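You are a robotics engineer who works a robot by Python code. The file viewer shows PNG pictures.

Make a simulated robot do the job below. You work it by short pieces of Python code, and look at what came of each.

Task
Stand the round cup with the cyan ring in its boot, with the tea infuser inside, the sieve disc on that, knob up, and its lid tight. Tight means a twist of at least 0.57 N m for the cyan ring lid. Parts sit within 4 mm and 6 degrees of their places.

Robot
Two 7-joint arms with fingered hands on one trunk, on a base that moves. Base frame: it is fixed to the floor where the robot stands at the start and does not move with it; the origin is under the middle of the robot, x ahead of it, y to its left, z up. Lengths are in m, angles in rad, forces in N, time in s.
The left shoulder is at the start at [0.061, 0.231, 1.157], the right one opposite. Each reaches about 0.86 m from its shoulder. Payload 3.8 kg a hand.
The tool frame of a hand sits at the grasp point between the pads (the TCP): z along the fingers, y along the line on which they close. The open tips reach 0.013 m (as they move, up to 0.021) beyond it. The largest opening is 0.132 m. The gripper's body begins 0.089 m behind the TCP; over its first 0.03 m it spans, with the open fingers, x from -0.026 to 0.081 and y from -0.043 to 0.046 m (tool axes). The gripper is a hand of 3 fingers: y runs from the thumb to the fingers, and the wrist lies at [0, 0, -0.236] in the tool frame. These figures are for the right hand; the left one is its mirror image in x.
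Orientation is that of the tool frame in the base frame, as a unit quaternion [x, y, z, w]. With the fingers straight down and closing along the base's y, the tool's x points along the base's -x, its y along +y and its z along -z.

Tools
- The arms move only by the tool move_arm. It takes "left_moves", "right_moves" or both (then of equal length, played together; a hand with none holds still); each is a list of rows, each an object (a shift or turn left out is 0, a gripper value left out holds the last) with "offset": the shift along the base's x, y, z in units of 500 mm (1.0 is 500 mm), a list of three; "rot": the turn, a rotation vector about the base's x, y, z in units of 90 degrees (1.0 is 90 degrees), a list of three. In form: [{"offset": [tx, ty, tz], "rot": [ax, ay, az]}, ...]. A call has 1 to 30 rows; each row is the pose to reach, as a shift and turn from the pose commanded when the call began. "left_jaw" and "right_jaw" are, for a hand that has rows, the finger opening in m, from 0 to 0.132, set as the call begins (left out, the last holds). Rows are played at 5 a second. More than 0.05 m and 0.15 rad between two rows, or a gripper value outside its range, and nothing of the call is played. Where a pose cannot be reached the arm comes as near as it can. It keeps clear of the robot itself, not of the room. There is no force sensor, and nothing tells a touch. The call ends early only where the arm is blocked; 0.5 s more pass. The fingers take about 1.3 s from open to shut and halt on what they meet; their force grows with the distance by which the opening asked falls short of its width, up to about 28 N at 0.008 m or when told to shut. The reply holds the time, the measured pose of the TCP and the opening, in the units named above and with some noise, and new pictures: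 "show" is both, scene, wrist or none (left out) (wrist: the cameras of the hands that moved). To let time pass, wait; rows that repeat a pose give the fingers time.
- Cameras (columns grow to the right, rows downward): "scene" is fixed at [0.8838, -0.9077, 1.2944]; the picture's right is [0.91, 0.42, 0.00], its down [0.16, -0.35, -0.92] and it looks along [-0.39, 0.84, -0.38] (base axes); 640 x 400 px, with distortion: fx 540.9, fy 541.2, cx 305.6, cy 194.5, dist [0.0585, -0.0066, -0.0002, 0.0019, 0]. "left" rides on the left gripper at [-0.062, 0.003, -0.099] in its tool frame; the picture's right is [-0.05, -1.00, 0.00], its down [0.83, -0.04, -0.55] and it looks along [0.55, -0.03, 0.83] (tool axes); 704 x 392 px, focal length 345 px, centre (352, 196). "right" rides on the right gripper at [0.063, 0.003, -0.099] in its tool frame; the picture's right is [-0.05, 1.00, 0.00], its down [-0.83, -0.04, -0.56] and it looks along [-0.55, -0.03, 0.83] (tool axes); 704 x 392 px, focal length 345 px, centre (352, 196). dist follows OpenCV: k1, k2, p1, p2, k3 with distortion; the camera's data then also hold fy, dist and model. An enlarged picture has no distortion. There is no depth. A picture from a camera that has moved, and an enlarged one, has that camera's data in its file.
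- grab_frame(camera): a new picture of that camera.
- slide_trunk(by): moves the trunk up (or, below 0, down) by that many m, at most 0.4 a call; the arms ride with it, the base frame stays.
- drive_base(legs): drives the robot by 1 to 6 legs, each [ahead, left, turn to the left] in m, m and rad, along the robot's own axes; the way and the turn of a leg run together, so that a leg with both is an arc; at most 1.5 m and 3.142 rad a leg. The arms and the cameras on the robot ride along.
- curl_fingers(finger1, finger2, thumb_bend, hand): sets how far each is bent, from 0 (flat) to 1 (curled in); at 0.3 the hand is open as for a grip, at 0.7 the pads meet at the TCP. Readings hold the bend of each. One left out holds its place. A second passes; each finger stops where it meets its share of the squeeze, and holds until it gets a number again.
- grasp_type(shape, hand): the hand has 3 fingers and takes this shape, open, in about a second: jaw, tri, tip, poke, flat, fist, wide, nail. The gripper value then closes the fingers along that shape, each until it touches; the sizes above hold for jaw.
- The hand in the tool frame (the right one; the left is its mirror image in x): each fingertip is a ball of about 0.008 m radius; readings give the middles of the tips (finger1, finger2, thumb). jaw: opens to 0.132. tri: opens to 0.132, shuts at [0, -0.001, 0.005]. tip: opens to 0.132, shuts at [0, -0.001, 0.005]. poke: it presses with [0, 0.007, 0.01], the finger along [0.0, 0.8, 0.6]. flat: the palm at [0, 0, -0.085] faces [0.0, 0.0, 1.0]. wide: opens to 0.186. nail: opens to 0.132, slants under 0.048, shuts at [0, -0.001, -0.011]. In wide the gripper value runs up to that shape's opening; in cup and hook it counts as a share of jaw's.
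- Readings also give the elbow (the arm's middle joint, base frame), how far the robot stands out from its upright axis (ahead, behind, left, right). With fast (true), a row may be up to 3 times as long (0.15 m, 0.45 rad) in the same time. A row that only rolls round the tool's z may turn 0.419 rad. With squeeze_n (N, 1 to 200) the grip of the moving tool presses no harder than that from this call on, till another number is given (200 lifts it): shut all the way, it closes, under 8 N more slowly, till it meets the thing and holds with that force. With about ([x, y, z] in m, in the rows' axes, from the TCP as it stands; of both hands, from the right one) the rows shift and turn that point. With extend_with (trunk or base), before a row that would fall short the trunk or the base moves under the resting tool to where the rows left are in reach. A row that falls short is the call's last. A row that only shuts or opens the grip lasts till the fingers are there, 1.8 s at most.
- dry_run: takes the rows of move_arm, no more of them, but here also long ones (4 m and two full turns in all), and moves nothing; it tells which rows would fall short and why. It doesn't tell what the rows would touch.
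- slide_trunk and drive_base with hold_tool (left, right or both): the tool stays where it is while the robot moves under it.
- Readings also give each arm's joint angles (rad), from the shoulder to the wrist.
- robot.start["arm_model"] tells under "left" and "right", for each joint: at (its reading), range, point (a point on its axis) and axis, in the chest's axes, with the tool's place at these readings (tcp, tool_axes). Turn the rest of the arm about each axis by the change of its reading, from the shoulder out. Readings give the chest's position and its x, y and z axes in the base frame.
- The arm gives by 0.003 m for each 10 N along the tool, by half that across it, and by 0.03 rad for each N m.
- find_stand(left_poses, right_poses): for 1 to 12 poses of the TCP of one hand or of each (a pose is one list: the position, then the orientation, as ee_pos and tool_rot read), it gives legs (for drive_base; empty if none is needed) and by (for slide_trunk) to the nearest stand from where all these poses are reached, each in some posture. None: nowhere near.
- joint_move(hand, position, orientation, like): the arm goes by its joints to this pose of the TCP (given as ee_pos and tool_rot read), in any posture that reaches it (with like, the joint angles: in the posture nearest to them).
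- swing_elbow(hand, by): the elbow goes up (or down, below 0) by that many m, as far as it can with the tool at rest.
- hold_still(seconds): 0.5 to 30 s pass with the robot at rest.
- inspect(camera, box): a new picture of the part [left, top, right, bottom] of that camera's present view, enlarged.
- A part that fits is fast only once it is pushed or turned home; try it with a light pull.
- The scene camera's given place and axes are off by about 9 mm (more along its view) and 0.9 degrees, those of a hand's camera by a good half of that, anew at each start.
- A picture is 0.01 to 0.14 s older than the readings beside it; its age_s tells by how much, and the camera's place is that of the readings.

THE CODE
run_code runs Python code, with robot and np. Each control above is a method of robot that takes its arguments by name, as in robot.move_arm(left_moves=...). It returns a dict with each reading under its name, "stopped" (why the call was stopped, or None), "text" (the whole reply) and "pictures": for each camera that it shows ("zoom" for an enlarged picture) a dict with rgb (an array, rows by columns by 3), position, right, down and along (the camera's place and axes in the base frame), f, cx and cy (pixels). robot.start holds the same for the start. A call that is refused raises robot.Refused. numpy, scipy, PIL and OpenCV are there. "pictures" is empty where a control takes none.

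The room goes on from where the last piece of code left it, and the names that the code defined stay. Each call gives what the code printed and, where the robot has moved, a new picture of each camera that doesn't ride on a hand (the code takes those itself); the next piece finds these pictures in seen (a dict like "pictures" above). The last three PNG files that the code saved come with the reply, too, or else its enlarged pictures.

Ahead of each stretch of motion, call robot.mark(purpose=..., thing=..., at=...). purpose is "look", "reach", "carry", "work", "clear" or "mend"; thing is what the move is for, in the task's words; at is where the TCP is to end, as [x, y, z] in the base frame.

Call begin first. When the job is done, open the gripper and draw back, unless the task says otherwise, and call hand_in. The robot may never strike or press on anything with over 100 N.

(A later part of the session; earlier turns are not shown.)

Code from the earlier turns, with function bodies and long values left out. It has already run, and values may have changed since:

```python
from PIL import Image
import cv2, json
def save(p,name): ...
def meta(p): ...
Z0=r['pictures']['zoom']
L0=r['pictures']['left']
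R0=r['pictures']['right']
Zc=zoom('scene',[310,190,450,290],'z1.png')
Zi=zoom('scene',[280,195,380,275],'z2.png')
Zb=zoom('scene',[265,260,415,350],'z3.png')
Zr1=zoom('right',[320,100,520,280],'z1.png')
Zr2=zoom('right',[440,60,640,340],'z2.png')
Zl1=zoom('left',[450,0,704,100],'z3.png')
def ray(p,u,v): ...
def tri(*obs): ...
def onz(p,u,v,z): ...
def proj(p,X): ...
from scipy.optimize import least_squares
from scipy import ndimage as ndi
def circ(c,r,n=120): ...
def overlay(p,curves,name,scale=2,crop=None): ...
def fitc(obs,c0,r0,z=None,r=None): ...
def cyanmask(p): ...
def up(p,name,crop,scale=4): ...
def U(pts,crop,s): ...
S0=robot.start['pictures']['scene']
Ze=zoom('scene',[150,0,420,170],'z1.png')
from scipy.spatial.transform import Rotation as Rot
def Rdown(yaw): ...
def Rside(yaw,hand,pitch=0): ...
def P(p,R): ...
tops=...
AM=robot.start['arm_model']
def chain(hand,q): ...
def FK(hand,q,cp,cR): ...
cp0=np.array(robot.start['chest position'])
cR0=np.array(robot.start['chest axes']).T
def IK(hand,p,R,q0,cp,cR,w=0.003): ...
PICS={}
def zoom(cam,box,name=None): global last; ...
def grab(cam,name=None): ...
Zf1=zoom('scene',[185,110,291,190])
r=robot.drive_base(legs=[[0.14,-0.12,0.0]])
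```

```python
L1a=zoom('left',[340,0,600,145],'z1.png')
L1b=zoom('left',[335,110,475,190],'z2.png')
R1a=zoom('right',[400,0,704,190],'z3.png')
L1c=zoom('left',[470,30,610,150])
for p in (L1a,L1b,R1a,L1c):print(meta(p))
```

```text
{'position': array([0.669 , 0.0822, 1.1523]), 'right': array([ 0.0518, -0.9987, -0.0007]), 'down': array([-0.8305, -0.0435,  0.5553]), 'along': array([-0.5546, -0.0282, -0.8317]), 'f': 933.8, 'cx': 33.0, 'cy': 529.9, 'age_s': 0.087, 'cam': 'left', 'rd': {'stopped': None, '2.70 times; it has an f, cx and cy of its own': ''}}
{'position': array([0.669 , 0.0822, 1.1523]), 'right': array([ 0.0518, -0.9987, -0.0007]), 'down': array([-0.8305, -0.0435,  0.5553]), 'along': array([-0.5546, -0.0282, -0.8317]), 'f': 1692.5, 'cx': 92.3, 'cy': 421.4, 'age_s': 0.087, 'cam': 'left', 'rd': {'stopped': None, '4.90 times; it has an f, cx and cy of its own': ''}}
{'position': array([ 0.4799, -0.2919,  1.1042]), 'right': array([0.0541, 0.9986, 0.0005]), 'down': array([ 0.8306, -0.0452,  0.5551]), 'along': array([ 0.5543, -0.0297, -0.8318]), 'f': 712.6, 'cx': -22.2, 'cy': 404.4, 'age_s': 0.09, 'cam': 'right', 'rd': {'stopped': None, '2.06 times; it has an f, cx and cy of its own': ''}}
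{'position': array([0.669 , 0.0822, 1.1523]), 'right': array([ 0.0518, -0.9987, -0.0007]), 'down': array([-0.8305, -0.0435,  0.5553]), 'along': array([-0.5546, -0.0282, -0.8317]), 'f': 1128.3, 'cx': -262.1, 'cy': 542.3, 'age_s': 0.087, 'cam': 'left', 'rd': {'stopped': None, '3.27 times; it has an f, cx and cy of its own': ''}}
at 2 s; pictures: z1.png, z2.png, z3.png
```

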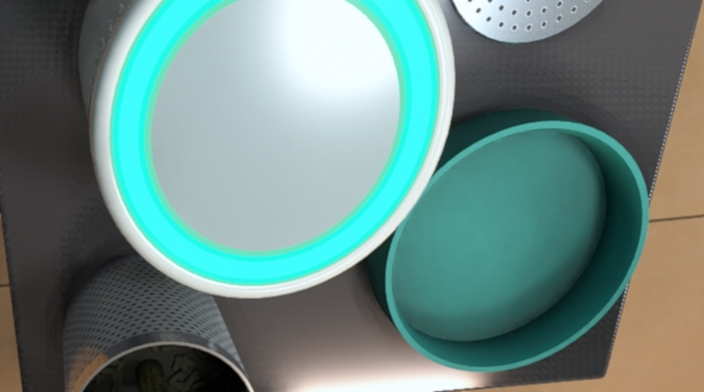

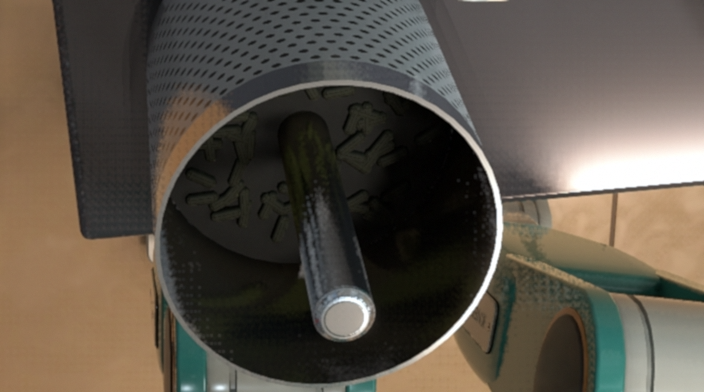

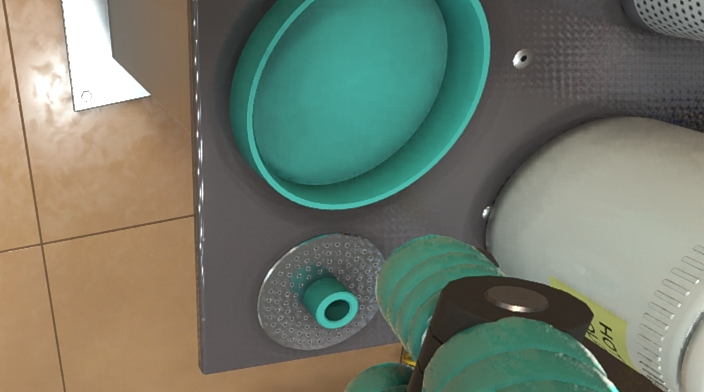

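```python
DEL={c:np.zeros(6) for c in('scene','left','right')}
def cor(p,d=None):
    d=DEL[p['cam']] if d is None else d
    M=np.stack([p['right'],p['down'],p['along']],1).astype(float)
    u,s,vt=np.linalg.svd(M);M=u@vt
    M2=M@Rot.from_rotvec(d[3:]).as_matrix()
    q=dict(p);q['position']=np.array(p['position'])+M@d[:3];q['right'],q['down'],q['along']=M2.T
    return q
def onzs(p,uv,z):
    uv=np.asarray(uv,float);x=(uv[:,0]-p['cx'])/p['f'];y=(uv[:,1]-p['cy'])/p.get('fy',p['f'])
    d=np.outer(x,p['right'])+np.outer(y,p['down'])+np.array(p['along']);o=np.array(p['position'])
    return o+d*((z-o[2])/d[:,2])[:,None]
def cres(p,uv,c,r):
    Pp=onzs(p,uv,c[2]);d=Pp[:,:2]-c[:2];n=np.linalg.norm(d,axis=1);e=d/n[:,None]
    e3=np.c_[e,0*n];t3=np.c_[-e[:,1],e[:,0],0*n]
    A=c+r*e3;a=proj(p,A);t=proj(p,A+1e-4*t3)-a;t/=np.linalg.norm(t,axis=1)[:,None]
    w=np.asarray(uv)-a
    return (w[:,0]*t[:,1]-w[:,1]*t[:,0])/p['f']   # rad
def chan(p,k):
    im=p['rgb'].astype(float)
    return {'g':im[...,1],'l':im.mean(2),'cy':(im[...,1]+im[...,2])/2-im[...,0],'r':im[...,0]}[k]
def edges(p,c,r,k,mode,win,n=72,thr=3,sig=1.0,pc=None,tr=(0,360)):
    pc=cor(p) if pc is None else pc
    im=ndi.gaussian_filter(chan(p,k),0.6);H,W=im.shape;out=[]
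    for t in np.radians(np.linspace(tr[0],tr[1],n,endpoint=False)):
        e=np.array([np.cos(t),np.sin(t),0]);tt=np.array([-e[1],e[0],0])
        a,b,o=proj(pc,[c+r*e,c+r*e+1e-4*tt,c+(r+1e-4)*e]);tg=(b-a)/np.linalg.norm(b-a);nn=np.array([tg[1],-tg[0]])
        if nn@(o-a)<0: nn=-nn
        s=np.arange(-win-3,win+3.01,.25);q=a+s[:,None]*nn
        if q[:,0].min()<1 or q[:,1].min()<1 or q[:,0].max()>W-2 or q[:,1].max()>H-2: continue
        pr=np.mean([ndi.map_coordinates(im,[q[:,1]+j*tg[1],q[:,0]+j*tg[0]],order=1) for j in(-1,0,1)],0)
        if mode=='ridge': g=-ndi.gaussian_filter1d(pr,4*sig,order=2)*16*sig*sig
        elif mode=='fall': g=-ndi.gaussian_filter1d(pr,4*sig,order=1)*4
        else: g=ndi.gaussian_filter1d(pr,4*sig,order=1)*4
        g[np.abs(s)>win]=-1e9;i=np.argmax(g)
        if g[i]>thr and abs(s[i])<win-.3: out.append(q[i])
    return np.array(out)
def track(p,c,r,k,mode,wins=(12,5,2.5),fixr=False,**kw):
    c=np.array(c,float);pc=cor(p)
    for w in wins:
        uv=edges(p,c,r,k,mode,w,**kw)
        s=least_squares(lambda x:np.r_[cres(pc,uv,np.array([x[0],x[1],c[2]]),x[2])*p['f'],(x[2]-r)*(1e5 if fixr else 300)],[c[0],c[1],r],loss='cauchy',f_scale=0.7,x_scale=1e-3)
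        c[:2]=s.x[:2];r=s.x[2]
    ok=np.abs(s.fun[:-1])<1.3
    return uv[ok],c,r
def show(items,name,scale=1):
    ims=[]
    for p,uvs in items:
        im=np.ascontiguousarray(p['rgb'].astype(np.uint8)).copy()
        for uv in uvs:
            for a in uv: cv2.circle(im,(int(round(a[0])),int(round(a[1]))),1,(255,0,0),-1)
        ims.append(cv2.copyMakeBorder(im,0,400-im.shape[0],0,704-im.shape[1],0))
    while len(ims)%2: ims.append(ims[0]*0)
    Image.fromarray(np.vstack([np.hstack(ims[i:i+2]) for i in range(0,len(ims),2)])).save(name)
CIR={'ring':[np.array([.624,.014,.875]),.0418],'boot':[np.array([.555,-.1212,.755]),.0505],'inf':[np.array([.508,.019,.8295]),.0365],'knob':[np.array([.6653,-.1074,.75]),.011]}
OBS=[]
def add(name,p,k,mode,**kw):
    uv,c,r=track(p,*CIR[name],k,mode,**kw);OBS.append((name,p,uv));print(name,p['cam'],len(uv),c,round(r,4));return p,[uv]
it=[]
for p in(Zc,Zr2,L1a): it.append(add('ring',p,'cy','fall',thr=15,wins=(18,6,2.5)))
for p in(Zb,Zr1,L1a,R1a): it.append(add('boot',p,'g','ridge',sig=1.5,thr=4,wins=(16,6,2.5)))
show(it,'z1.png');it=[]
for p in(Zl1,L1b): it.append(add('inf',p,'l','ridge',sig=1.5,thr=4,wins=(25,8,3)))
for p in(Zb,Zr1,R1a): it.append(add('knob',p,'g','fall',thr=4,wins=(6,4,2.5),n=36))
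show(it,'z2.png')
```

```text
ring scene 72 [0.624  0.0124 0.875 ] 0.0417
ring right 31 [0.6248 0.0192 0.875 ] 0.0432
ring left 52 [0.6217 0.0135 0.875 ] 0.0446
boot scene 65 [ 0.5556 -0.1194  0.755 ] 0.0501
boot right 72 [ 0.5535 -0.1224  0.755 ] 0.0517
boot left 54 [ 0.5559 -0.1291  0.755 ] 0.0529
boot right 54 [ 0.5525 -0.1184  0.755 ] 0.0519
inf left 33 [0.5055 0.019  0.8295] 0.0367
inf left 67 [0.5024 0.0234 0.8295] 0.0363
knob scene 36 [ 0.6655 -0.1073  0.75  ] 0.0108
knob right 36 [ 0.6651 -0.1079  0.75  ] 0.011
knob right 36 [ 0.6644 -0.1044  0.75  ] 0.011
at 2 s; pictures: z1.png, z2.png
```

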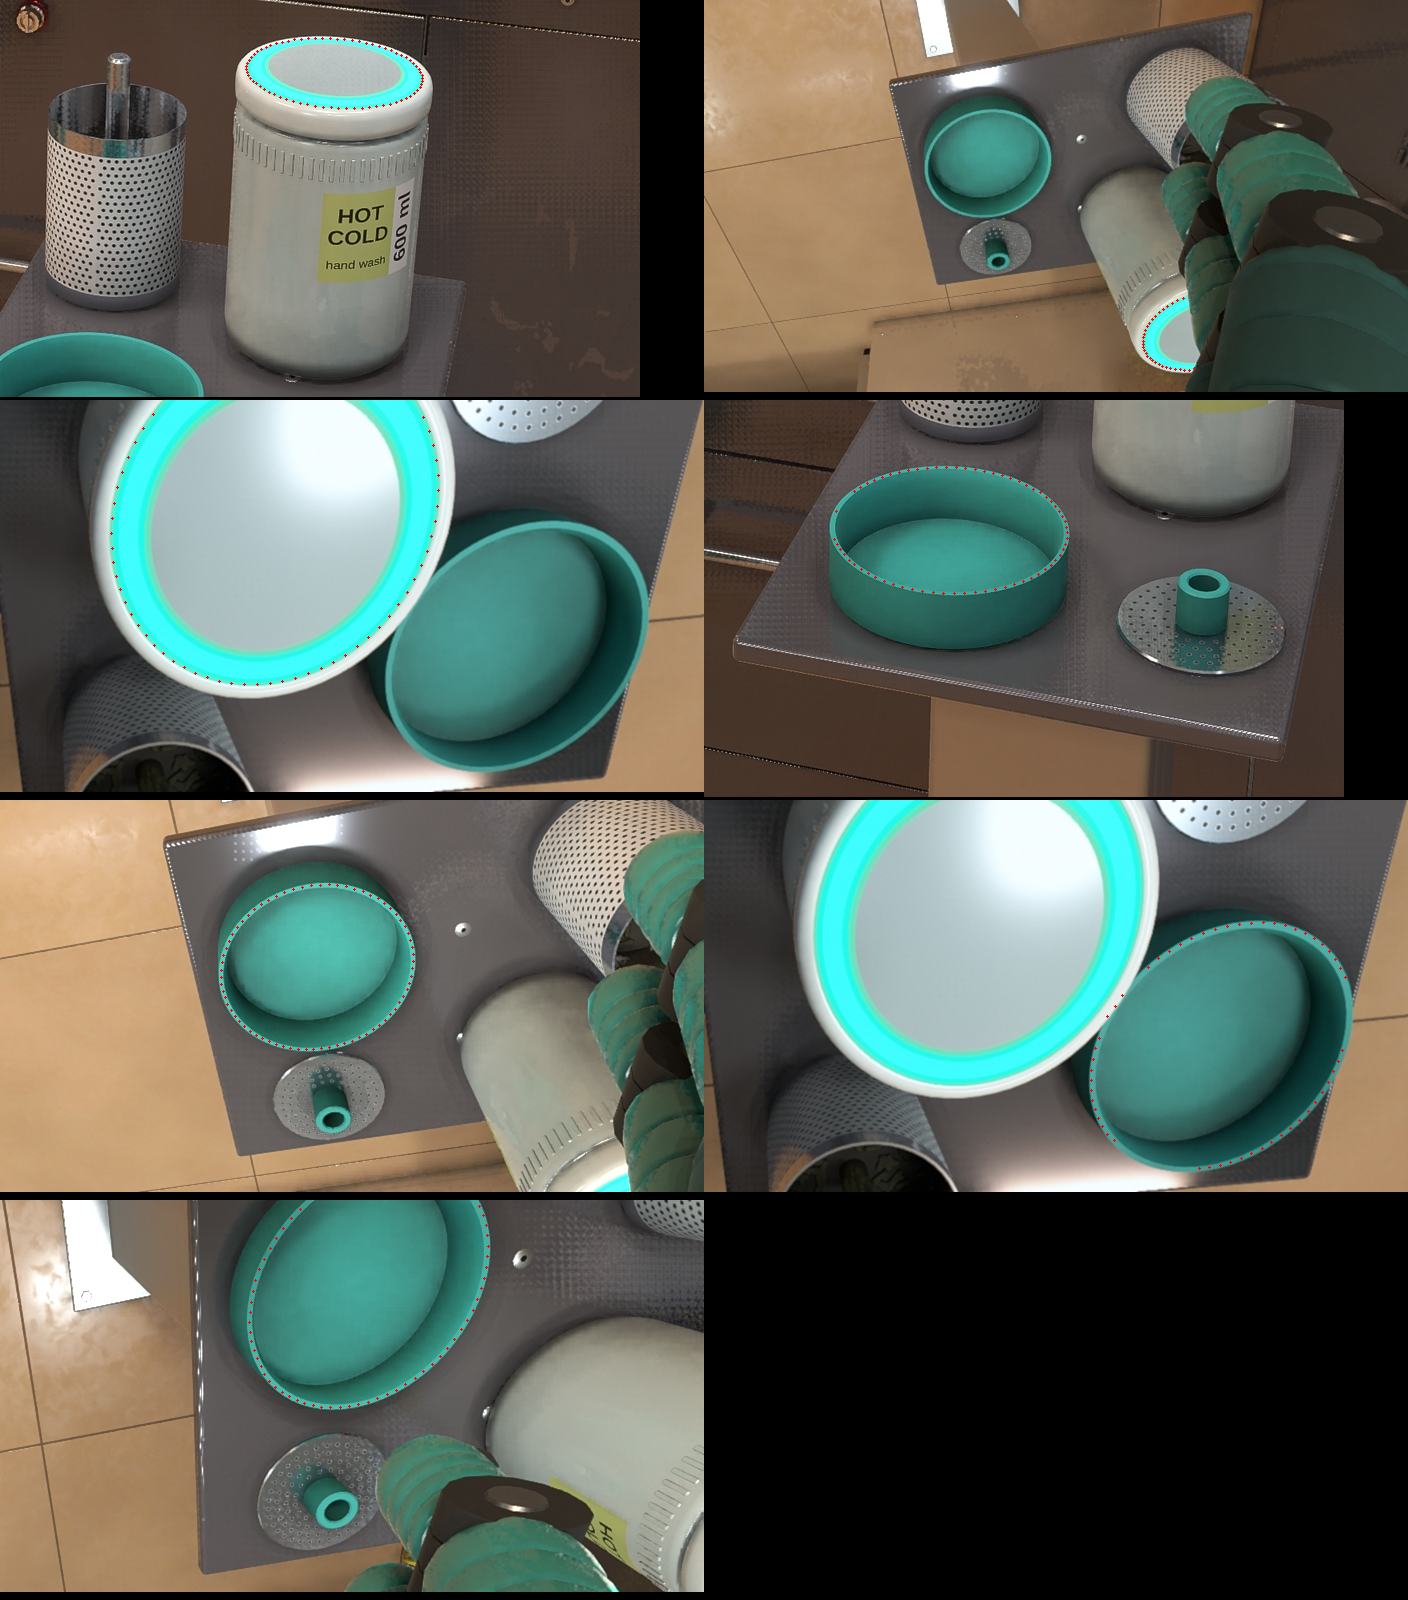

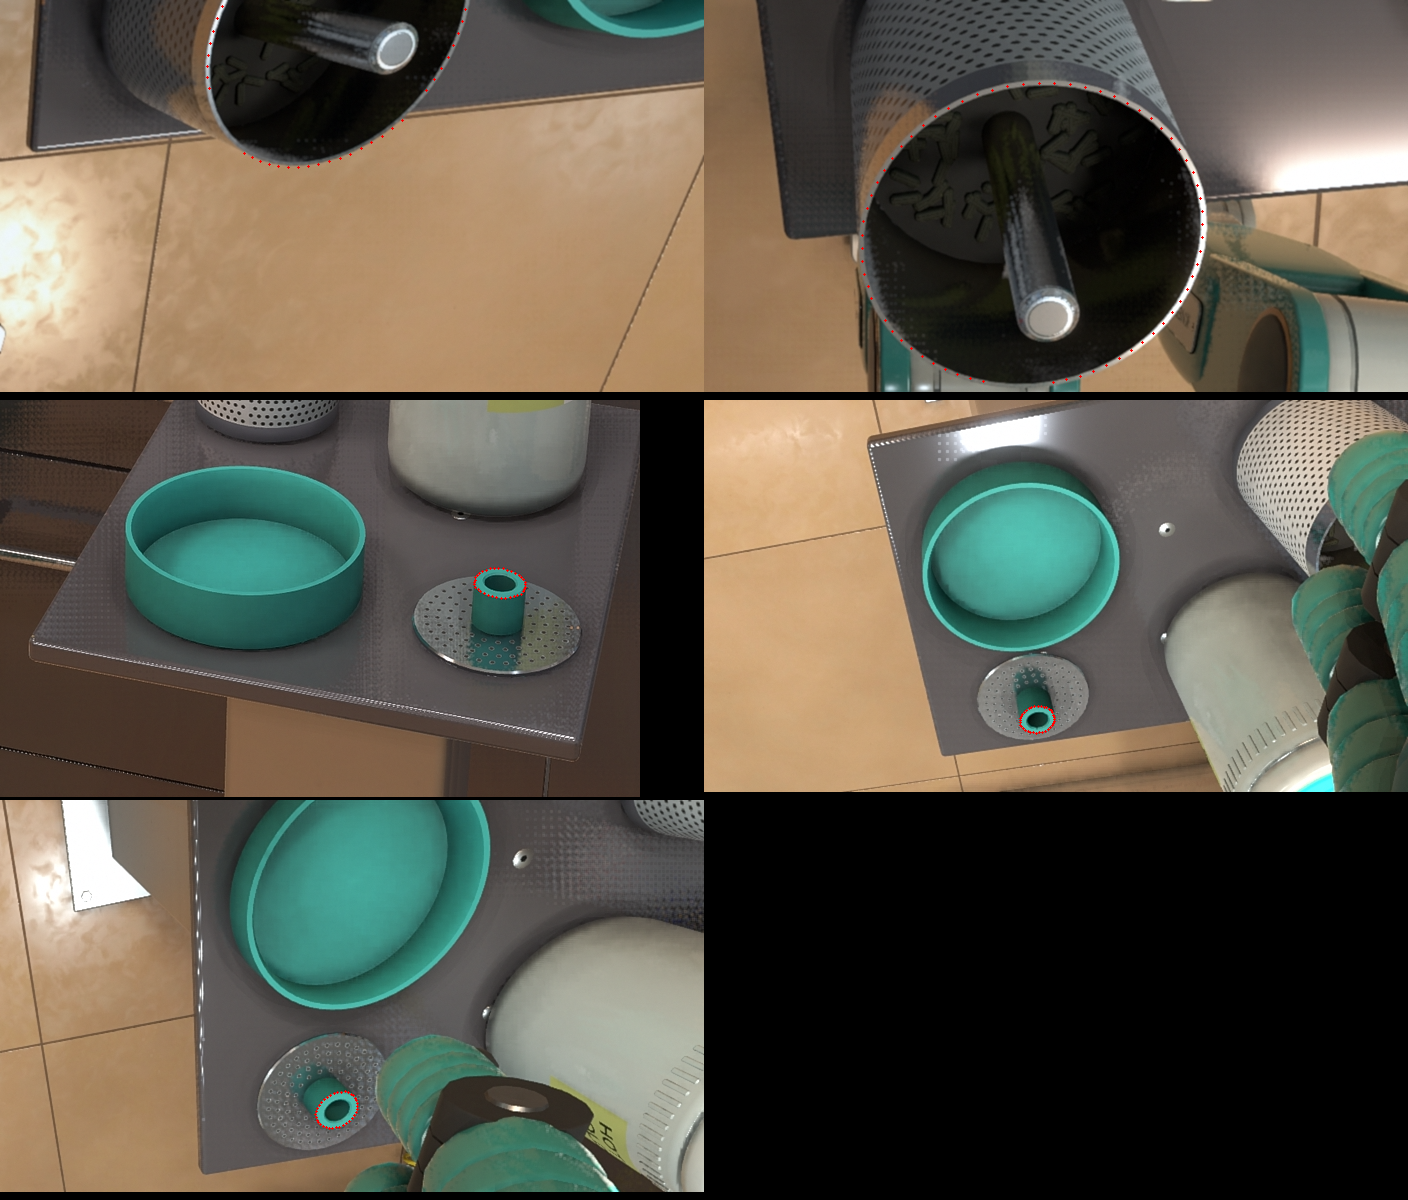

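```python
for p in(Zl1,L1b):
    OBS[:]=[o for o in OBS if not(o[0]=='inf' and o[1] is p)]
    add('inf',p,'l','rise',sig=1.0,thr=4,wins=(25,8,3))
PTS={'pin':[np.array([.508,.019,.86]),[(Zi,315.5,46),(Zl1,396,46),(L1b,344,317.5)]],
     's1':[np.array([.545,-.035,.728]),[(Zr1,463,129),(R1a,523,58)]],
     's2':[np.array([.623,-.027,.728]),[(Zb,460,113.5),(R1a,487,211),(Zr1,460.5,237.5)]]}
def BA(verbose=True,fix=None):
    cn=[k for k in CIR if any(o[0]==k for o in OBS)];pn=list(PTS);cams=list(DEL)
    st={}
    def key(p): return (p['cam'],)+tuple(np.round(p['position'],5))+tuple(np.round(p['right'],5))
    for p in [o[1] for o in OBS]+[o[0] for v in PTS.values() for o in v[1]]:
        if p['cam']!='scene': st.setdefault(key(p),len(st))
    x0=np.r_[np.concatenate([DEL[c] for c in cams]),np.concatenate([np.r_[CIR[k][0],CIR[k][1]] for k in cn]),np.concatenate([PTS[k][0] for k in pn]),np.zeros(6*len(st))]
    i1=18;i2=i1+4*len(cn);i3=i2+3*len(pn)
    def f(x,rep=False):
        out=[];cache={}
        def pc(p):
            if id(p) not in cache:
                d=x[6*cams.index(p['cam']):][:6].copy()
                if p['cam']!='scene': d+=x[i3+6*st[key(p)]:][:6]
                cache[id(p)]=cor(p,d)
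            return cache[id(p)]
        for n,p,uv in OBS:
            y=x[i1+4*cn.index(n):][:4];rr=cres(pc(p),uv,y[:3],y[3]+p.get('dr',{}).get(n,0))
            sg=(0.0005 if p['cam']!='scene' else 0.0002)*np.sqrt(max(len(uv)/8,1));out.append(rr/sg)
            if rep: print(n,p['cam'],'rms px %.2f'%(np.sqrt(np.mean(rr**2))*p['f']),end='; ')
        for j,k in enumerate(pn):
            for p,u,v in PTS[k][1]:
                e=(proj(pc(p),x[i2+3*j:][:3])[0]-[u,v]);out.append(e/max(1.0,p['f']*(0.0008 if p['cam']!='scene' else 0.0003)))
                if rep: print(k,p['cam'],e.round(1),end='; ')
        for j,c in enumerate(cams):
            s=np.array([.005,.005,.008,.009,.009,.009]) if c=='scene' else np.array([.003,.003,.004,.005,.005,.005])
            out.append(x[6*j:6*j+6]/s)
        out.append(x[i3:]/np.tile([.0003]*3+[.0008]*3,len(st)))
        if 'EXTRA' in globals(): out.append(EXTRA({k:x[i1+4*j:][:4] for j,k in enumerate(cn)},{k:x[i2+3*j:][:3] for j,k in enumerate(pn)},{c:x[6*j:6*j+6] for j,c in enumerate(cams)}))
        return np.concatenate(out)
    s=least_squares(f,x0,x_scale=1e-3,loss='soft_l1',f_scale=2.)
    x=s.x;sd=np.sqrt(np.diag(np.linalg.inv(s.jac.T@s.jac)))
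    for j,c in enumerate(cams): DEL[c]=x[6*j:6*j+6].copy();print(c,DEL[c],sd[6*j:6*j+6])
    for j,k in enumerate(cn): CIR[k]=[x[i1+4*j:][:3].copy(),x[i1+4*j+3]];print(k,x[i1+4*j:][:4],sd[i1+4*j:][:4])
    for j,k in enumerate(pn): PTS[k][0]=x[i2+3*j:][:3].copy();print(k,PTS[k][0],sd[i2+3*j:][:3])
    print('cost',round(s.cost,1))
    if verbose:f(x,True)
BA()
```

```text
inf left 36 [0.5065 0.0191 0.8295] 0.0361
inf left 72 [0.5024 0.0234 0.8295] 0.0358
scene [-0.0006 -0.0039 -0.0116  0.0051 -0.0041 -0.0155] [0.0034 0.003  0.0034 0.002  0.003  0.0018]
left [-0.0002  0.0004  0.0062 -0.0048 -0.0073 -0.0017] [0.0022 0.0023 0.0028 0.0025 0.0022 0.0022]
right [ 0.0007  0.0017  0.0012 -0.0059  0.0097 -0.006 ] [0.0022 0.0025 0.0024 0.0019 0.0024 0.0021]
ring [0.6185 0.0188 0.8837 0.0424] [0.0023 0.0021 0.0026 0.0001]
boot [ 0.5534 -0.1189  0.7631  0.0509] [0.0023 0.0022 0.0027 0.0001]
inf [0.5014 0.0275 0.8341 0.0348] [0.0024 0.0022 0.0027 0.0001]
knob [ 0.6637 -0.1034  0.7577  0.0109] [0.0024 0.0022 0.0027 0.0001]
pin [0.5019 0.0278 0.8655] [0.0024 0.0022 0.0027]
s1 [ 0.5461 -0.0343  0.7348] [0.0024 0.0023 0.003 ]
s2 [ 0.6206 -0.025   0.7359] [0.0024 0.0023 0.0028]
cost 41.0
ring scene rms px 0.21; ring right rms px 0.22; ring left rms px 0.17; boot scene rms px 0.38; boot right rms px 0.20; boot left rms px 0.64; boot right rms px 0.44; knob scene rms px 0.43; knob right rms px 0.30; knob right rms px 0.22; inf left rms px 0.20; inf left rms px 0.23; pin scene [0.4 0.2]; pin left [0.5 0.7]; pin left [-0.6 -0.6]; s1 right [0.2 0.2]; s1 right [-0.1 -0.2]; s2 scene [-1.  1.]; s2 right [1.  0.9]; s2 right [-0.   0.3];
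at 2 s; pictures: none, as the robot has not moved
```

```python
CMD={h:[np.array(r[h+'_ee_pos'],float),Rot.from_quat(r[h+'_tool_rot'])] for h in('left','right')}
CMD['left'][1]=Rdown(0)
from math import comb
def ease(s,a=0.25):
    s=np.asarray(s,float);v=1/(1-a)
    return np.where(s<a,v*s*s/(2*a),np.where(s>1-a,1-v*(1-s)**2/(2*a),v*(s-a/2)))
def seg(hand,ctrl,R1=None,n=None,rv=None,start=None,a=0.2,vmax=0.04,wmax=0.14,rs=(0,1)):
    p0,R0_=start if start is not None else CMD[hand]
    C=np.array([p0]+[np.array(c,float) for c in ctrl]);k=len(C)-1
    tt=np.linspace(0,1,400);B=sum(comb(k,i)*np.outer(tt**i*(1-tt)**(k-i),C[i]) for i in range(k+1))
    Ls=np.r_[0,np.cumsum(np.linalg.norm(np.diff(B,axis=0),axis=1))]
    if rv is None: rv=np.zeros(3) if R1 is None else (R1*R0_.inv()).as_rotvec()
    rv=np.array(rv,float)
    if n is None: n=max(2,int(np.ceil(max(Ls[-1]/vmax,np.linalg.norm(rv)/wmax/(rs[1]-rs[0]))/(1-a))))
    out=[]
    for s in ease(np.arange(1,n+1)/n,a):
        p=np.array([np.interp(s*Ls[-1],Ls,B[:,j]) for j in range(3)]) if Ls[-1]>1e-9 else C[0]
        out.append((p,Rot.from_rotvec(rv*np.clip((s-rs[0])/(rs[1]-rs[0]),0,1))*R0_))
    return out
def rows(hand,poses):
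    p0,R0_=CMD[hand];out=[];prev=np.zeros(3)
    for p,R in poses:
        v=(R*R0_.inv()).as_rotvec();n=np.linalg.norm(v)
        if n>1e-6:
            v=min([v*(1+2*np.pi*k/n) for k in(-1,0,1)],key=lambda w:np.linalg.norm(w-prev))
        prev=v
        out.append({'offset':[float(x) for x in (p-p0)/0.5],'rot':[float(x) for x in v/(np.pi/2)]})
    return out
def yawof(R):
    y=R.as_matrix()[:,1];return np.degrees(np.arctan2(-y[0],y[1]))
def rep(r):
    print('t',r['t'],'stopped',r['stopped'])
    for h in('left','right'):
        p=np.array(r[h+'_ee_pos']);R=Rot.from_quat(r[h+'_tool_rot'])
        print(h,p,'err mm',((p-CMD[h][0])*1e3).round(1),'rot err',(R*CMD[h][1].inv()).as_rotvec().round(4),'gap',r[h+'_finger_gap'],'q',r[h+'_joint angles'],'elb',r[h+'_elbow'])
def go(left=None,right=None,dry=False,**kw):
    global RD
    if left and right:
        n=max(len(left),len(right));left=left+[left[-1]]*(n-len(left));right=right+[right[-1]]*(n-len(right))
    a={}
    if left:a['left_moves']=rows('left',left)
    if right:a['right_moves']=rows('right',right)
    if dry:
        r=robot.dry_run(**a);print(r['text']);return r
    r=robot.move_arm(**a,**kw);RD=r
    if left:CMD['left']=list(left[-1])
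    if right:CMD['right']=list(right[-1])
    rep(r)
    if r['stopped']:print(r['text'])
    return r
RY=60;ud=np.array([np.cos(np.radians(RY)),np.sin(np.radians(RY)),0])
bc=CIR['boot'][0].copy()
rpre=np.array([bc[0],bc[1],0.803])-0.10*ud
RR=seg('right',[[.50,-.27,.88],rpre],Rside(RY,'right'),n=22)
LL=seg('left',[[.6185,.03,1.0],[.6185,.0188,.935]],Rdown(-125),n=22)
go(LL,RR,dry=True)
cp=np.array(r['chest position']);cR=np.array(r['chest axes']).T
q=np.array(r['right_joint angles'])
for p,R in RR[::2]+[RR[-1]]:
    q,e,el=IK('right',p,R,q,cp,cR);print(p.round(3),q.round(2),round(e,4),el.round(2),(p+R.apply([0,0,-.236])).round(2))
```

```text
every row is in reach
left fingertips at the last pose, as now bent (base frame): [[0.672, -0.034, 0.931], [0.686, -0.014, 0.931], [0.557, 0.061, 0.932]]
right fingertips at the last pose, as now bent (base frame): [[0.569, -0.238, 0.815], [0.569, -0.238, 0.791], [0.44, -0.164, 0.803]]
[ 0.542 -0.294  1.004] [ 1.65  1.18 -0.85  2.11  1.79 -1.81 -0.21] 0.0 [ 0.45 -0.57  1.16] [ 0.54 -0.3   1.24]
[ 0.539 -0.292  0.993] [ 1.59  1.21 -0.83  2.11  1.82 -1.74 -0.18] 0.0 [ 0.44 -0.58  1.15] [ 0.55 -0.31  1.23]
[ 0.532 -0.287  0.972] [ 1.45  1.28 -0.79  2.11  1.88 -1.57 -0.13] 0.0 [ 0.42 -0.6   1.13] [ 0.56 -0.35  1.2 ]
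[ 0.525 -0.28   0.948] [ 1.27  1.36 -0.74  2.12  1.96 -1.36 -0.1 ] 0.0 [ 0.38 -0.63  1.12] [ 0.56 -0.39  1.16]
[ 0.519 -0.272  0.924] [ 1.07  1.42 -0.71  2.13  2.04 -1.13 -0.1 ] 0.0 [ 0.35 -0.65  1.1 ] [ 0.55 -0.42  1.11]
[ 0.513 -0.263  0.9  ] [ 0.86  1.44 -0.67  2.13  2.14 -0.91 -0.14] 0.0 [ 0.32 -0.66  1.09] [ 0.53 -0.45  1.05]
[ 0.509 -0.253  0.877] [ 0.64  1.39 -0.63  2.13  2.25 -0.72 -0.2 ] 0.0 [ 0.29 -0.66  1.06] [ 0.5  -0.46  0.99]
[ 0.506 -0.241  0.854] [ 0.44  1.27 -0.56  2.12  2.35 -0.58 -0.28] 0.0 [ 0.26 -0.66  1.01] [ 0.47 -0.46  0.93]
[ 0.504 -0.227  0.832] [ 0.27  1.09 -0.51  2.09  2.42 -0.49 -0.35] 0.0 [ 0.22 -0.64  0.95] [ 0.44 -0.45  0.87]
[ 0.503 -0.214  0.813] [ 0.14  0.89 -0.48  2.05  2.47 -0.44 -0.41] 0.0 [ 0.18 -0.6   0.91] [ 0.4  -0.43  0.83]
[ 0.503 -0.206  0.804] [ 0.09  0.78 -0.46  2.02  2.49 -0.42 -0.45] 0.0 [ 0.15 -0.58  0.88] [ 0.39 -0.41  0.81]
[ 0.503 -0.206  0.803] [ 0.08  0.77 -0.46  2.02  2.49 -0.42 -0.45] 0.0 [ 0.15 -0.58  0.88] [ 0.39 -0.41  0.8 ]
at 2 s; pictures: scene
```

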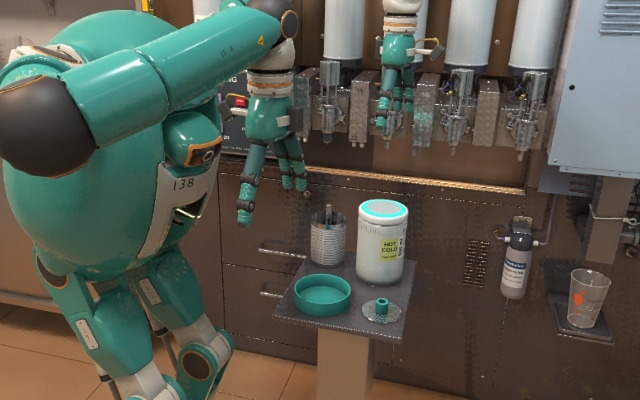

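```python
robot.mark(purpose='reach',thing='round cup with the cyan ring',at=[0.6185,0.0188,0.935])
r=go(LL,RR)
L2=grab('left','l1.png');R2=grab('right','r1.png')
Z2=zoom('scene',[250,130,450,330],'z1.png')
```

```text
t 6.8 stopped None
left [0.6181 0.0192 0.9351] err mm [-0.4  0.4  0.1] rot err [ 0.0018  0.0009 -0.0013] gap 0.1318 q [2.224, 1.047, -1.841, 1.836, -1.232, 1.213, -2.635] elb [0.4701, 0.2581, 1.2676]
right [ 0.5038 -0.2066  0.8026] err mm [ 0.4 -1.1 -0.4] rot err [-0.0042 -0.0041  0.0048] gap 0.1321 q [0.077, 0.756, -0.449, 2.009, 2.461, -0.438, -0.428] elb [0.147, -0.5719, 0.8793]
at 7 s; pictures: scene, l1.png, r1.png, z1.png
```

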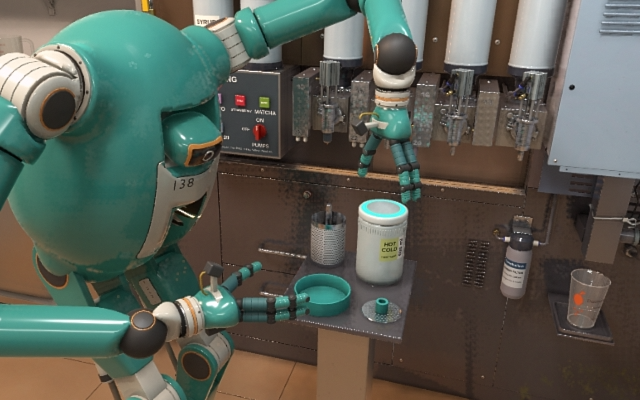

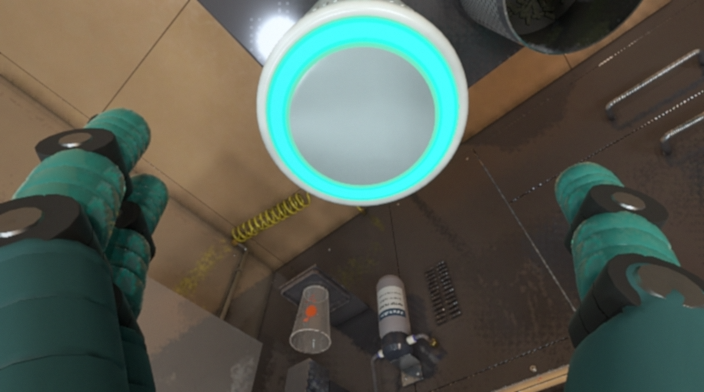

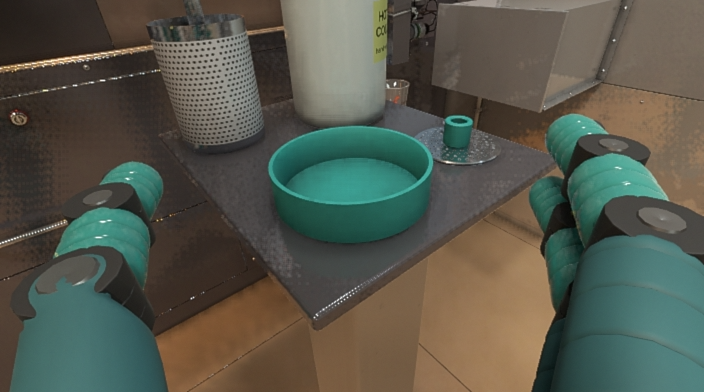

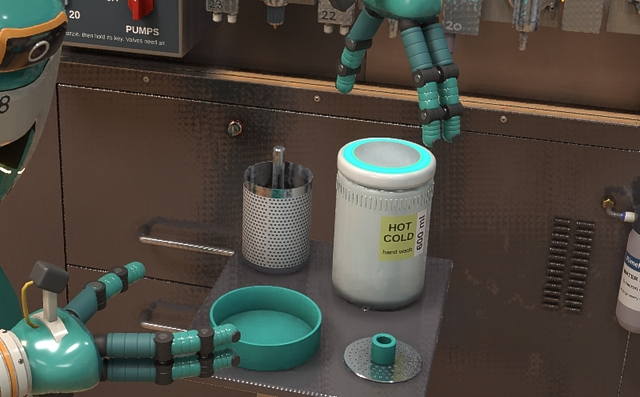

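```python
L2a=zoom('left',[240,0,480,215]);R2a=zoom('right',[250,105,510,250])
it=[add('ring',L2a,'cy','fall',thr=15,wins=(22,6,2.5)),add('boot',R2a,'g','ridge',sig=1.7,thr=3,wins=(14,6,2.5)),add('knob',R2a,'g','fall',thr=4,wins=(9,4,2.5),n=36)]
show(it,'z1.png')
BA(False)
```

```text
ring left 72 [0.6166 0.0207 0.8837] 0.0423
boot right 60 [ 0.5487 -0.1265  0.7631] 0.0489
knob right 4 [ 0.6724 -0.1037  0.7577] 0.0139
scene [-0.0015 -0.0021 -0.0141  0.0046 -0.0036 -0.0114] [0.003  0.0022 0.0019 0.002  0.0028 0.0015]
left [-0.0026 -0.0018  0.0089 -0.0064 -0.0043  0.0017] [0.0004 0.0006 0.0008 0.0021 0.0018 0.002 ]
right [ 0.0009  0.0023  0.0021  0.0009  0.0079 -0.0108] [0.0007 0.0004 0.001  0.0011 0.0019 0.0015]
ring [0.6182 0.0197 0.8801 0.0425] [0.0003 0.0003 0.0006 0.0001]
boot [ 0.5525 -0.1191  0.7597  0.0511] [0.0005 0.0003 0.0006 0.0001]
inf [0.5008 0.0284 0.8308 0.0349] [0.0004 0.0003 0.001  0.0001]
knob [ 0.6631 -0.1032  0.7534  0.0109] [0.0004 0.0004 0.0006 0.0001]
pin [0.5014 0.0288 0.8621] [0.0004 0.0004 0.0008]
s1 [ 0.5446 -0.0343  0.7312] [0.0007 0.0009 0.0015]
s2 [ 0.6196 -0.0245  0.7314] [0.0006 0.0007 0.0009]
cost 133.2
at 7 s; pictures: z1.png
```

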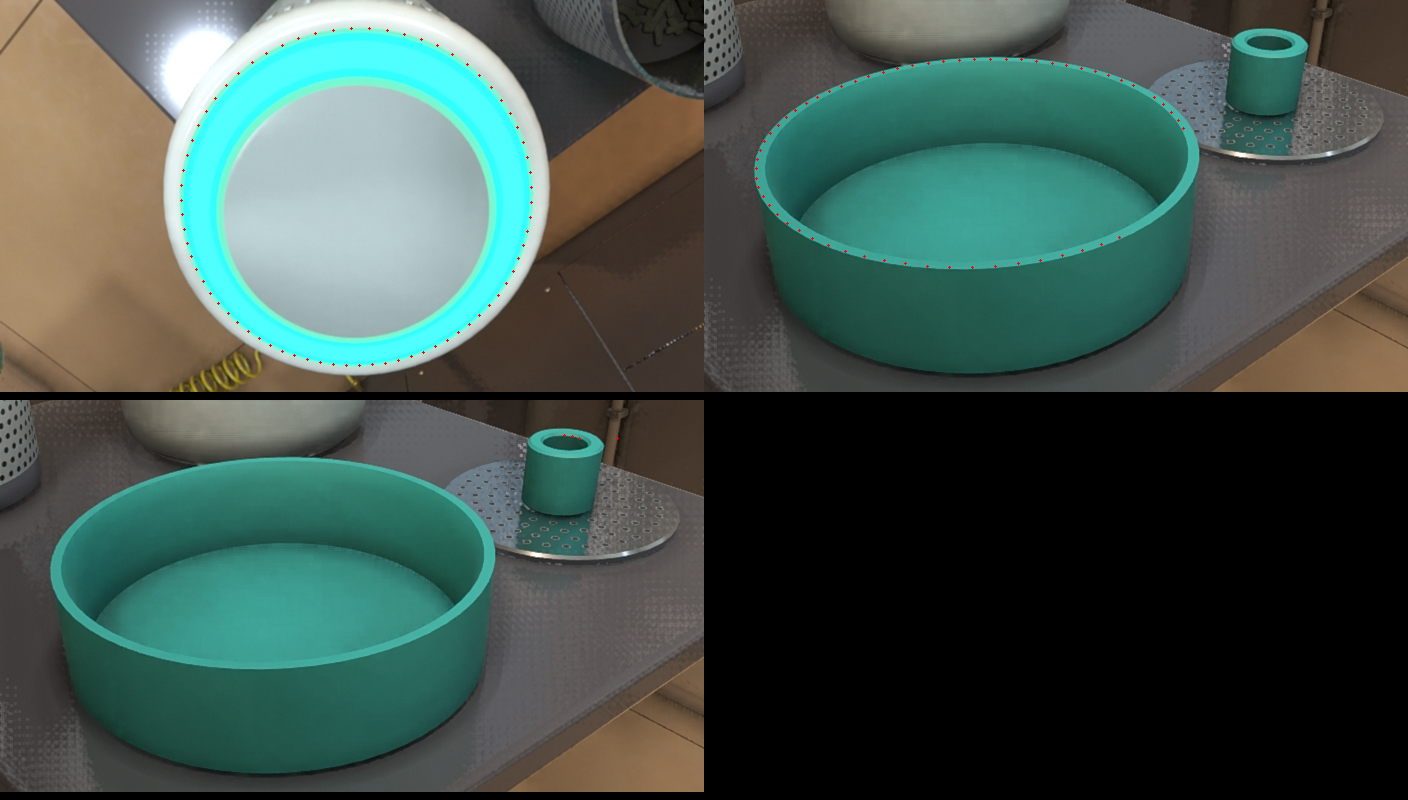

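```python
OBS[:]=[o for o in OBS if o[0]!='boot' and not(o[0]=='knob' and o[1] is R2a)]
CIR['boot'][1]=.0521
it=[]
for p in(Zb,Zr1,L1a,R1a,R2a): it.append(add('boot',p,'cy','fall',thr=2.5,wins=(5,3,2)))
it.append(add('knob',R2a,'cy','fall',thr=3,wins=(6,3,2),n=36))
show(it,'z1.png')
BA(True)
```

```text
boot scene 72 [ 0.5523 -0.1194  0.7597] 0.0522
boot right 71 [ 0.5525 -0.1196  0.7597] 0.0522
boot left 68 [ 0.5525 -0.1187  0.7597] 0.0522
boot right 54 [ 0.552  -0.1193  0.7597] 0.0522
boot right 72 [ 0.553  -0.119   0.7597] 0.052
knob right 33 [ 0.6656 -0.1008  0.7534] 0.0113
scene [-0.0026 -0.0031 -0.0146  0.0043 -0.0024 -0.0143] [0.003  0.0022 0.0019 0.0019 0.0028 0.0014]
left [-0.0024 -0.0001  0.0073 -0.0035 -0.0061  0.0001] [0.0004 0.0005 0.0008 0.002  0.0017 0.0019]
right [ 0.001   0.0009  0.0006 -0.0039  0.0072 -0.007 ] [0.0006 0.0004 0.001  0.0011 0.0012 0.0014]
ring [0.6185 0.0199 0.8814 0.0426] [0.0003 0.0003 0.0006 0.0001]
boot [ 0.5528 -0.1189  0.7605  0.0523] [0.0005 0.0003 0.0006 0.0001]
inf [0.5011 0.0288 0.832  0.035 ] [0.0004 0.0003 0.001  0.0001]
knob [ 0.6636 -0.1032  0.7549  0.011 ] [0.0004 0.0003 0.0005 0.    ]
pin [0.5015 0.029  0.8632] [0.0004 0.0003 0.0008]
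s1 [ 0.5453 -0.0339  0.7321] [0.0007 0.0009 0.0015]
s2 [ 0.6203 -0.0243  0.7328] [0.0005 0.0006 0.0009]
cost 48.2
ring scene rms px 0.16; ring right rms px 0.23; ring left rms px 0.16; knob scene rms px 0.44; knob right rms px 0.33; knob right rms px 0.22; inf left rms px 0.18; inf left rms px 0.23; ring left rms px 0.25; boot scene rms px 0.22; boot right rms px 0.24; boot left rms px 0.38; boot right rms px 0.20; boot right rms px 0.24; knob right rms px 0.75; pin scene [ 0.7 -0.1]; pin left [0.2 1. ]; pin left [-0.1 -0.9]; s1 right [0.2 0.2]; s1 right [-0.2 -0.2]; s2 scene [-1.2  1.2]; s2 right [1. 1.]; s2 right [0.1 0.4];
at 7 s; pictures: z1.png
```

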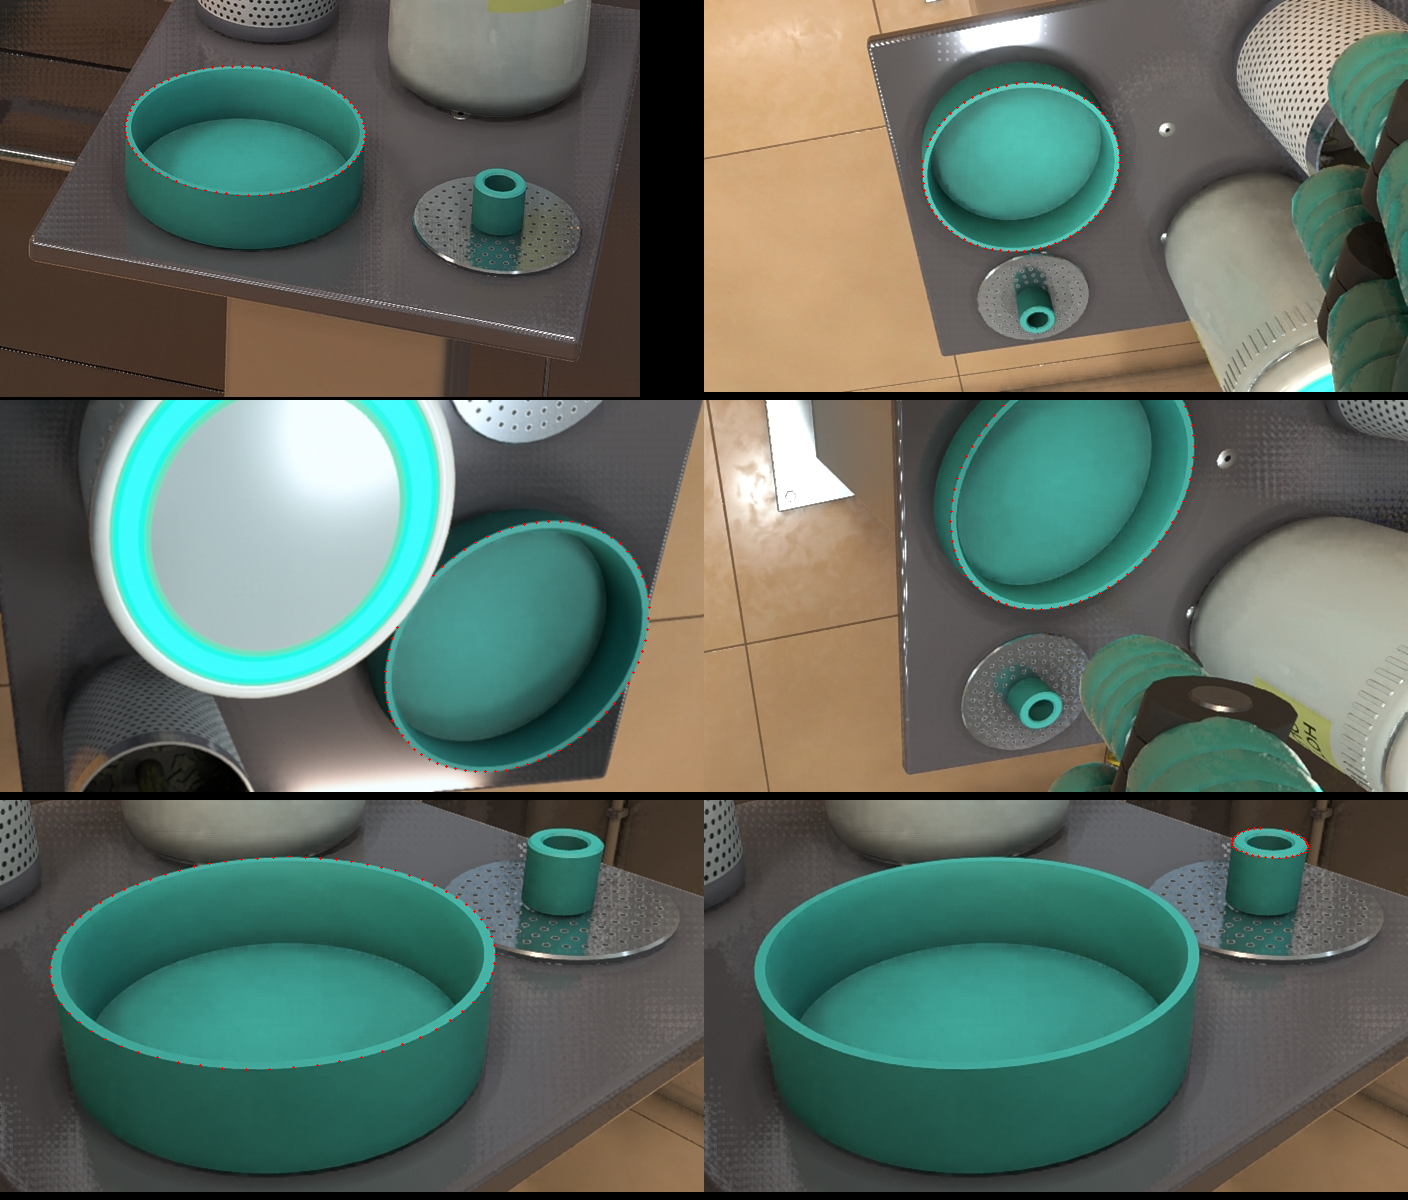

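```python
def sil(p,c,u,v):
    o,d=ray(cor(p),u,v);t=((c[:2]-o[:2])@d[:2])/(d[:2]@d[:2]);X=o+t*d
    return round(float(np.linalg.norm(X[:2]-c[:2])),4),round(float(X[2]),4)
def oncyl(p,c,r,u,v,far=False):
    o,d=ray(cor(p),u,v);w=o[:2]-c[:2];a=d[:2]@d[:2];b=w@d[:2];D=b*b-a*(w@w-r*r)
    t=(-b+(1 if far else -1)*np.sqrt(max(D,0)))/a;return round(float((o+t*d)[2]),4)
cc=CIR['ring'][0].copy();bc=CIR['boot'][0].copy();ic=CIR['inf'][0].copy();kc=CIR['knob'][0].copy()
print('lid',[sil(Zc,cc,*a) for a in U([(127,300),(1115,370),(113,560),(1068,720)],(210,20),5)])
print('lid bottom front',oncyl(Zc,cc,.046,*U([(640,603)],(210,20),5)[0]),'shoulder',oncyl(Zc,cc,.045,*U([(640,640)],(210,20),5)[0]),'ribs',oncyl(Zc,cc,.047,*U([(660,700)],(210,20),5)[0]),oncyl(Zc,cc,.047,*U([(660,812)],(210,20),5)[0]))
print('cup low',sil(Zb,cc,389,40),sil(Zb,cc,588,50))
print('boot bottom',oncyl(R2a,bc,.0523,270,373),'inner r',np.linalg.norm(onz(cor(R2a),62,170,bc[2])[:2]-bc[:2]),np.linalg.norm(onz(cor(R2a),484,155,bc[2])[:2]-bc[:2]),'floor',oncyl(R2a,bc,.0498,290,143,True))
print('inf',sil(Zi,ic,224,250),sil(Zi,ic,396,250),'bottom',oncyl(Zi,ic,.035,305,364),'pin',sil(Zi,ic,301,65),sil(Zi,ic,330,65))
print('disc edge',[np.linalg.norm(onz(cor(R2a),u,v,.7335)[:2]-kc[:2]).round(4) for u,v in((679,116),(570,156))],'knob base',oncyl(R2a,kc,.011,560,115),'hole',[np.linalg.norm(onz(cor(R2a),u,v,kc[2])[:2]-kc[:2]).round(4) for u,v in((541,43),(589,43))])
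Zl=zoom('scene',[335,190,430,250]);pc=cor(Zl)
overlay(pc,[circ(cc,.0426),circ(cc-[0,0,.005],.0475),circ(cc-[0,0,.015],.047),circ(cc-[0,0,.025],.0465)],'z1.png',2)
Zh=zoom('scene',[345,120,440,210]);pc=cor(Zh)
def tips(r,h): return np.array(r[h+'_ee_pos'])+Rot.from_quat(r[h+'_tool_rot']).apply(np.array(r[h+'_fingertips']))
def ball(p,c,r=.008):
    t=np.linspace(0,2*np.pi,40);return c+r*(np.outer(np.cos(t),p['right'])+np.outer(np.sin(t),p['down']))
overlay(pc,[ball(pc,c) for c in tips(RD,'left')],'z2.png',2)
pc=cor(L2);overlay(pc,[ball(pc,c) for c in tips(RD,'left')],'z3.png',2)
```

```text
lid [(0.0479, 0.8741), (0.0482, 0.8747), (0.0479, 0.8458), (0.0468, 0.8366)]
lid bottom front 0.8661 shoulder 0.8618 ribs 0.8565 0.8447
cup low (0.0463, 0.7454) (0.0476, 0.7499)
boot bottom 0.7339 inner r 0.04905332381436512 0.04996389903864082 floor 0.734
inf (0.0362, 0.7675) (0.0372, 0.7704) bottom 0.7327 pin (0.0056, 0.8544) (0.0064, 0.8548)
disc edge [np.float64(0.0364), np.float64(0.0323)] knob base 0.736 hole [np.float64(0.0071), np.float64(0.007)]
at 7 s; pictures: z1.png, z2.png, z3.png
```

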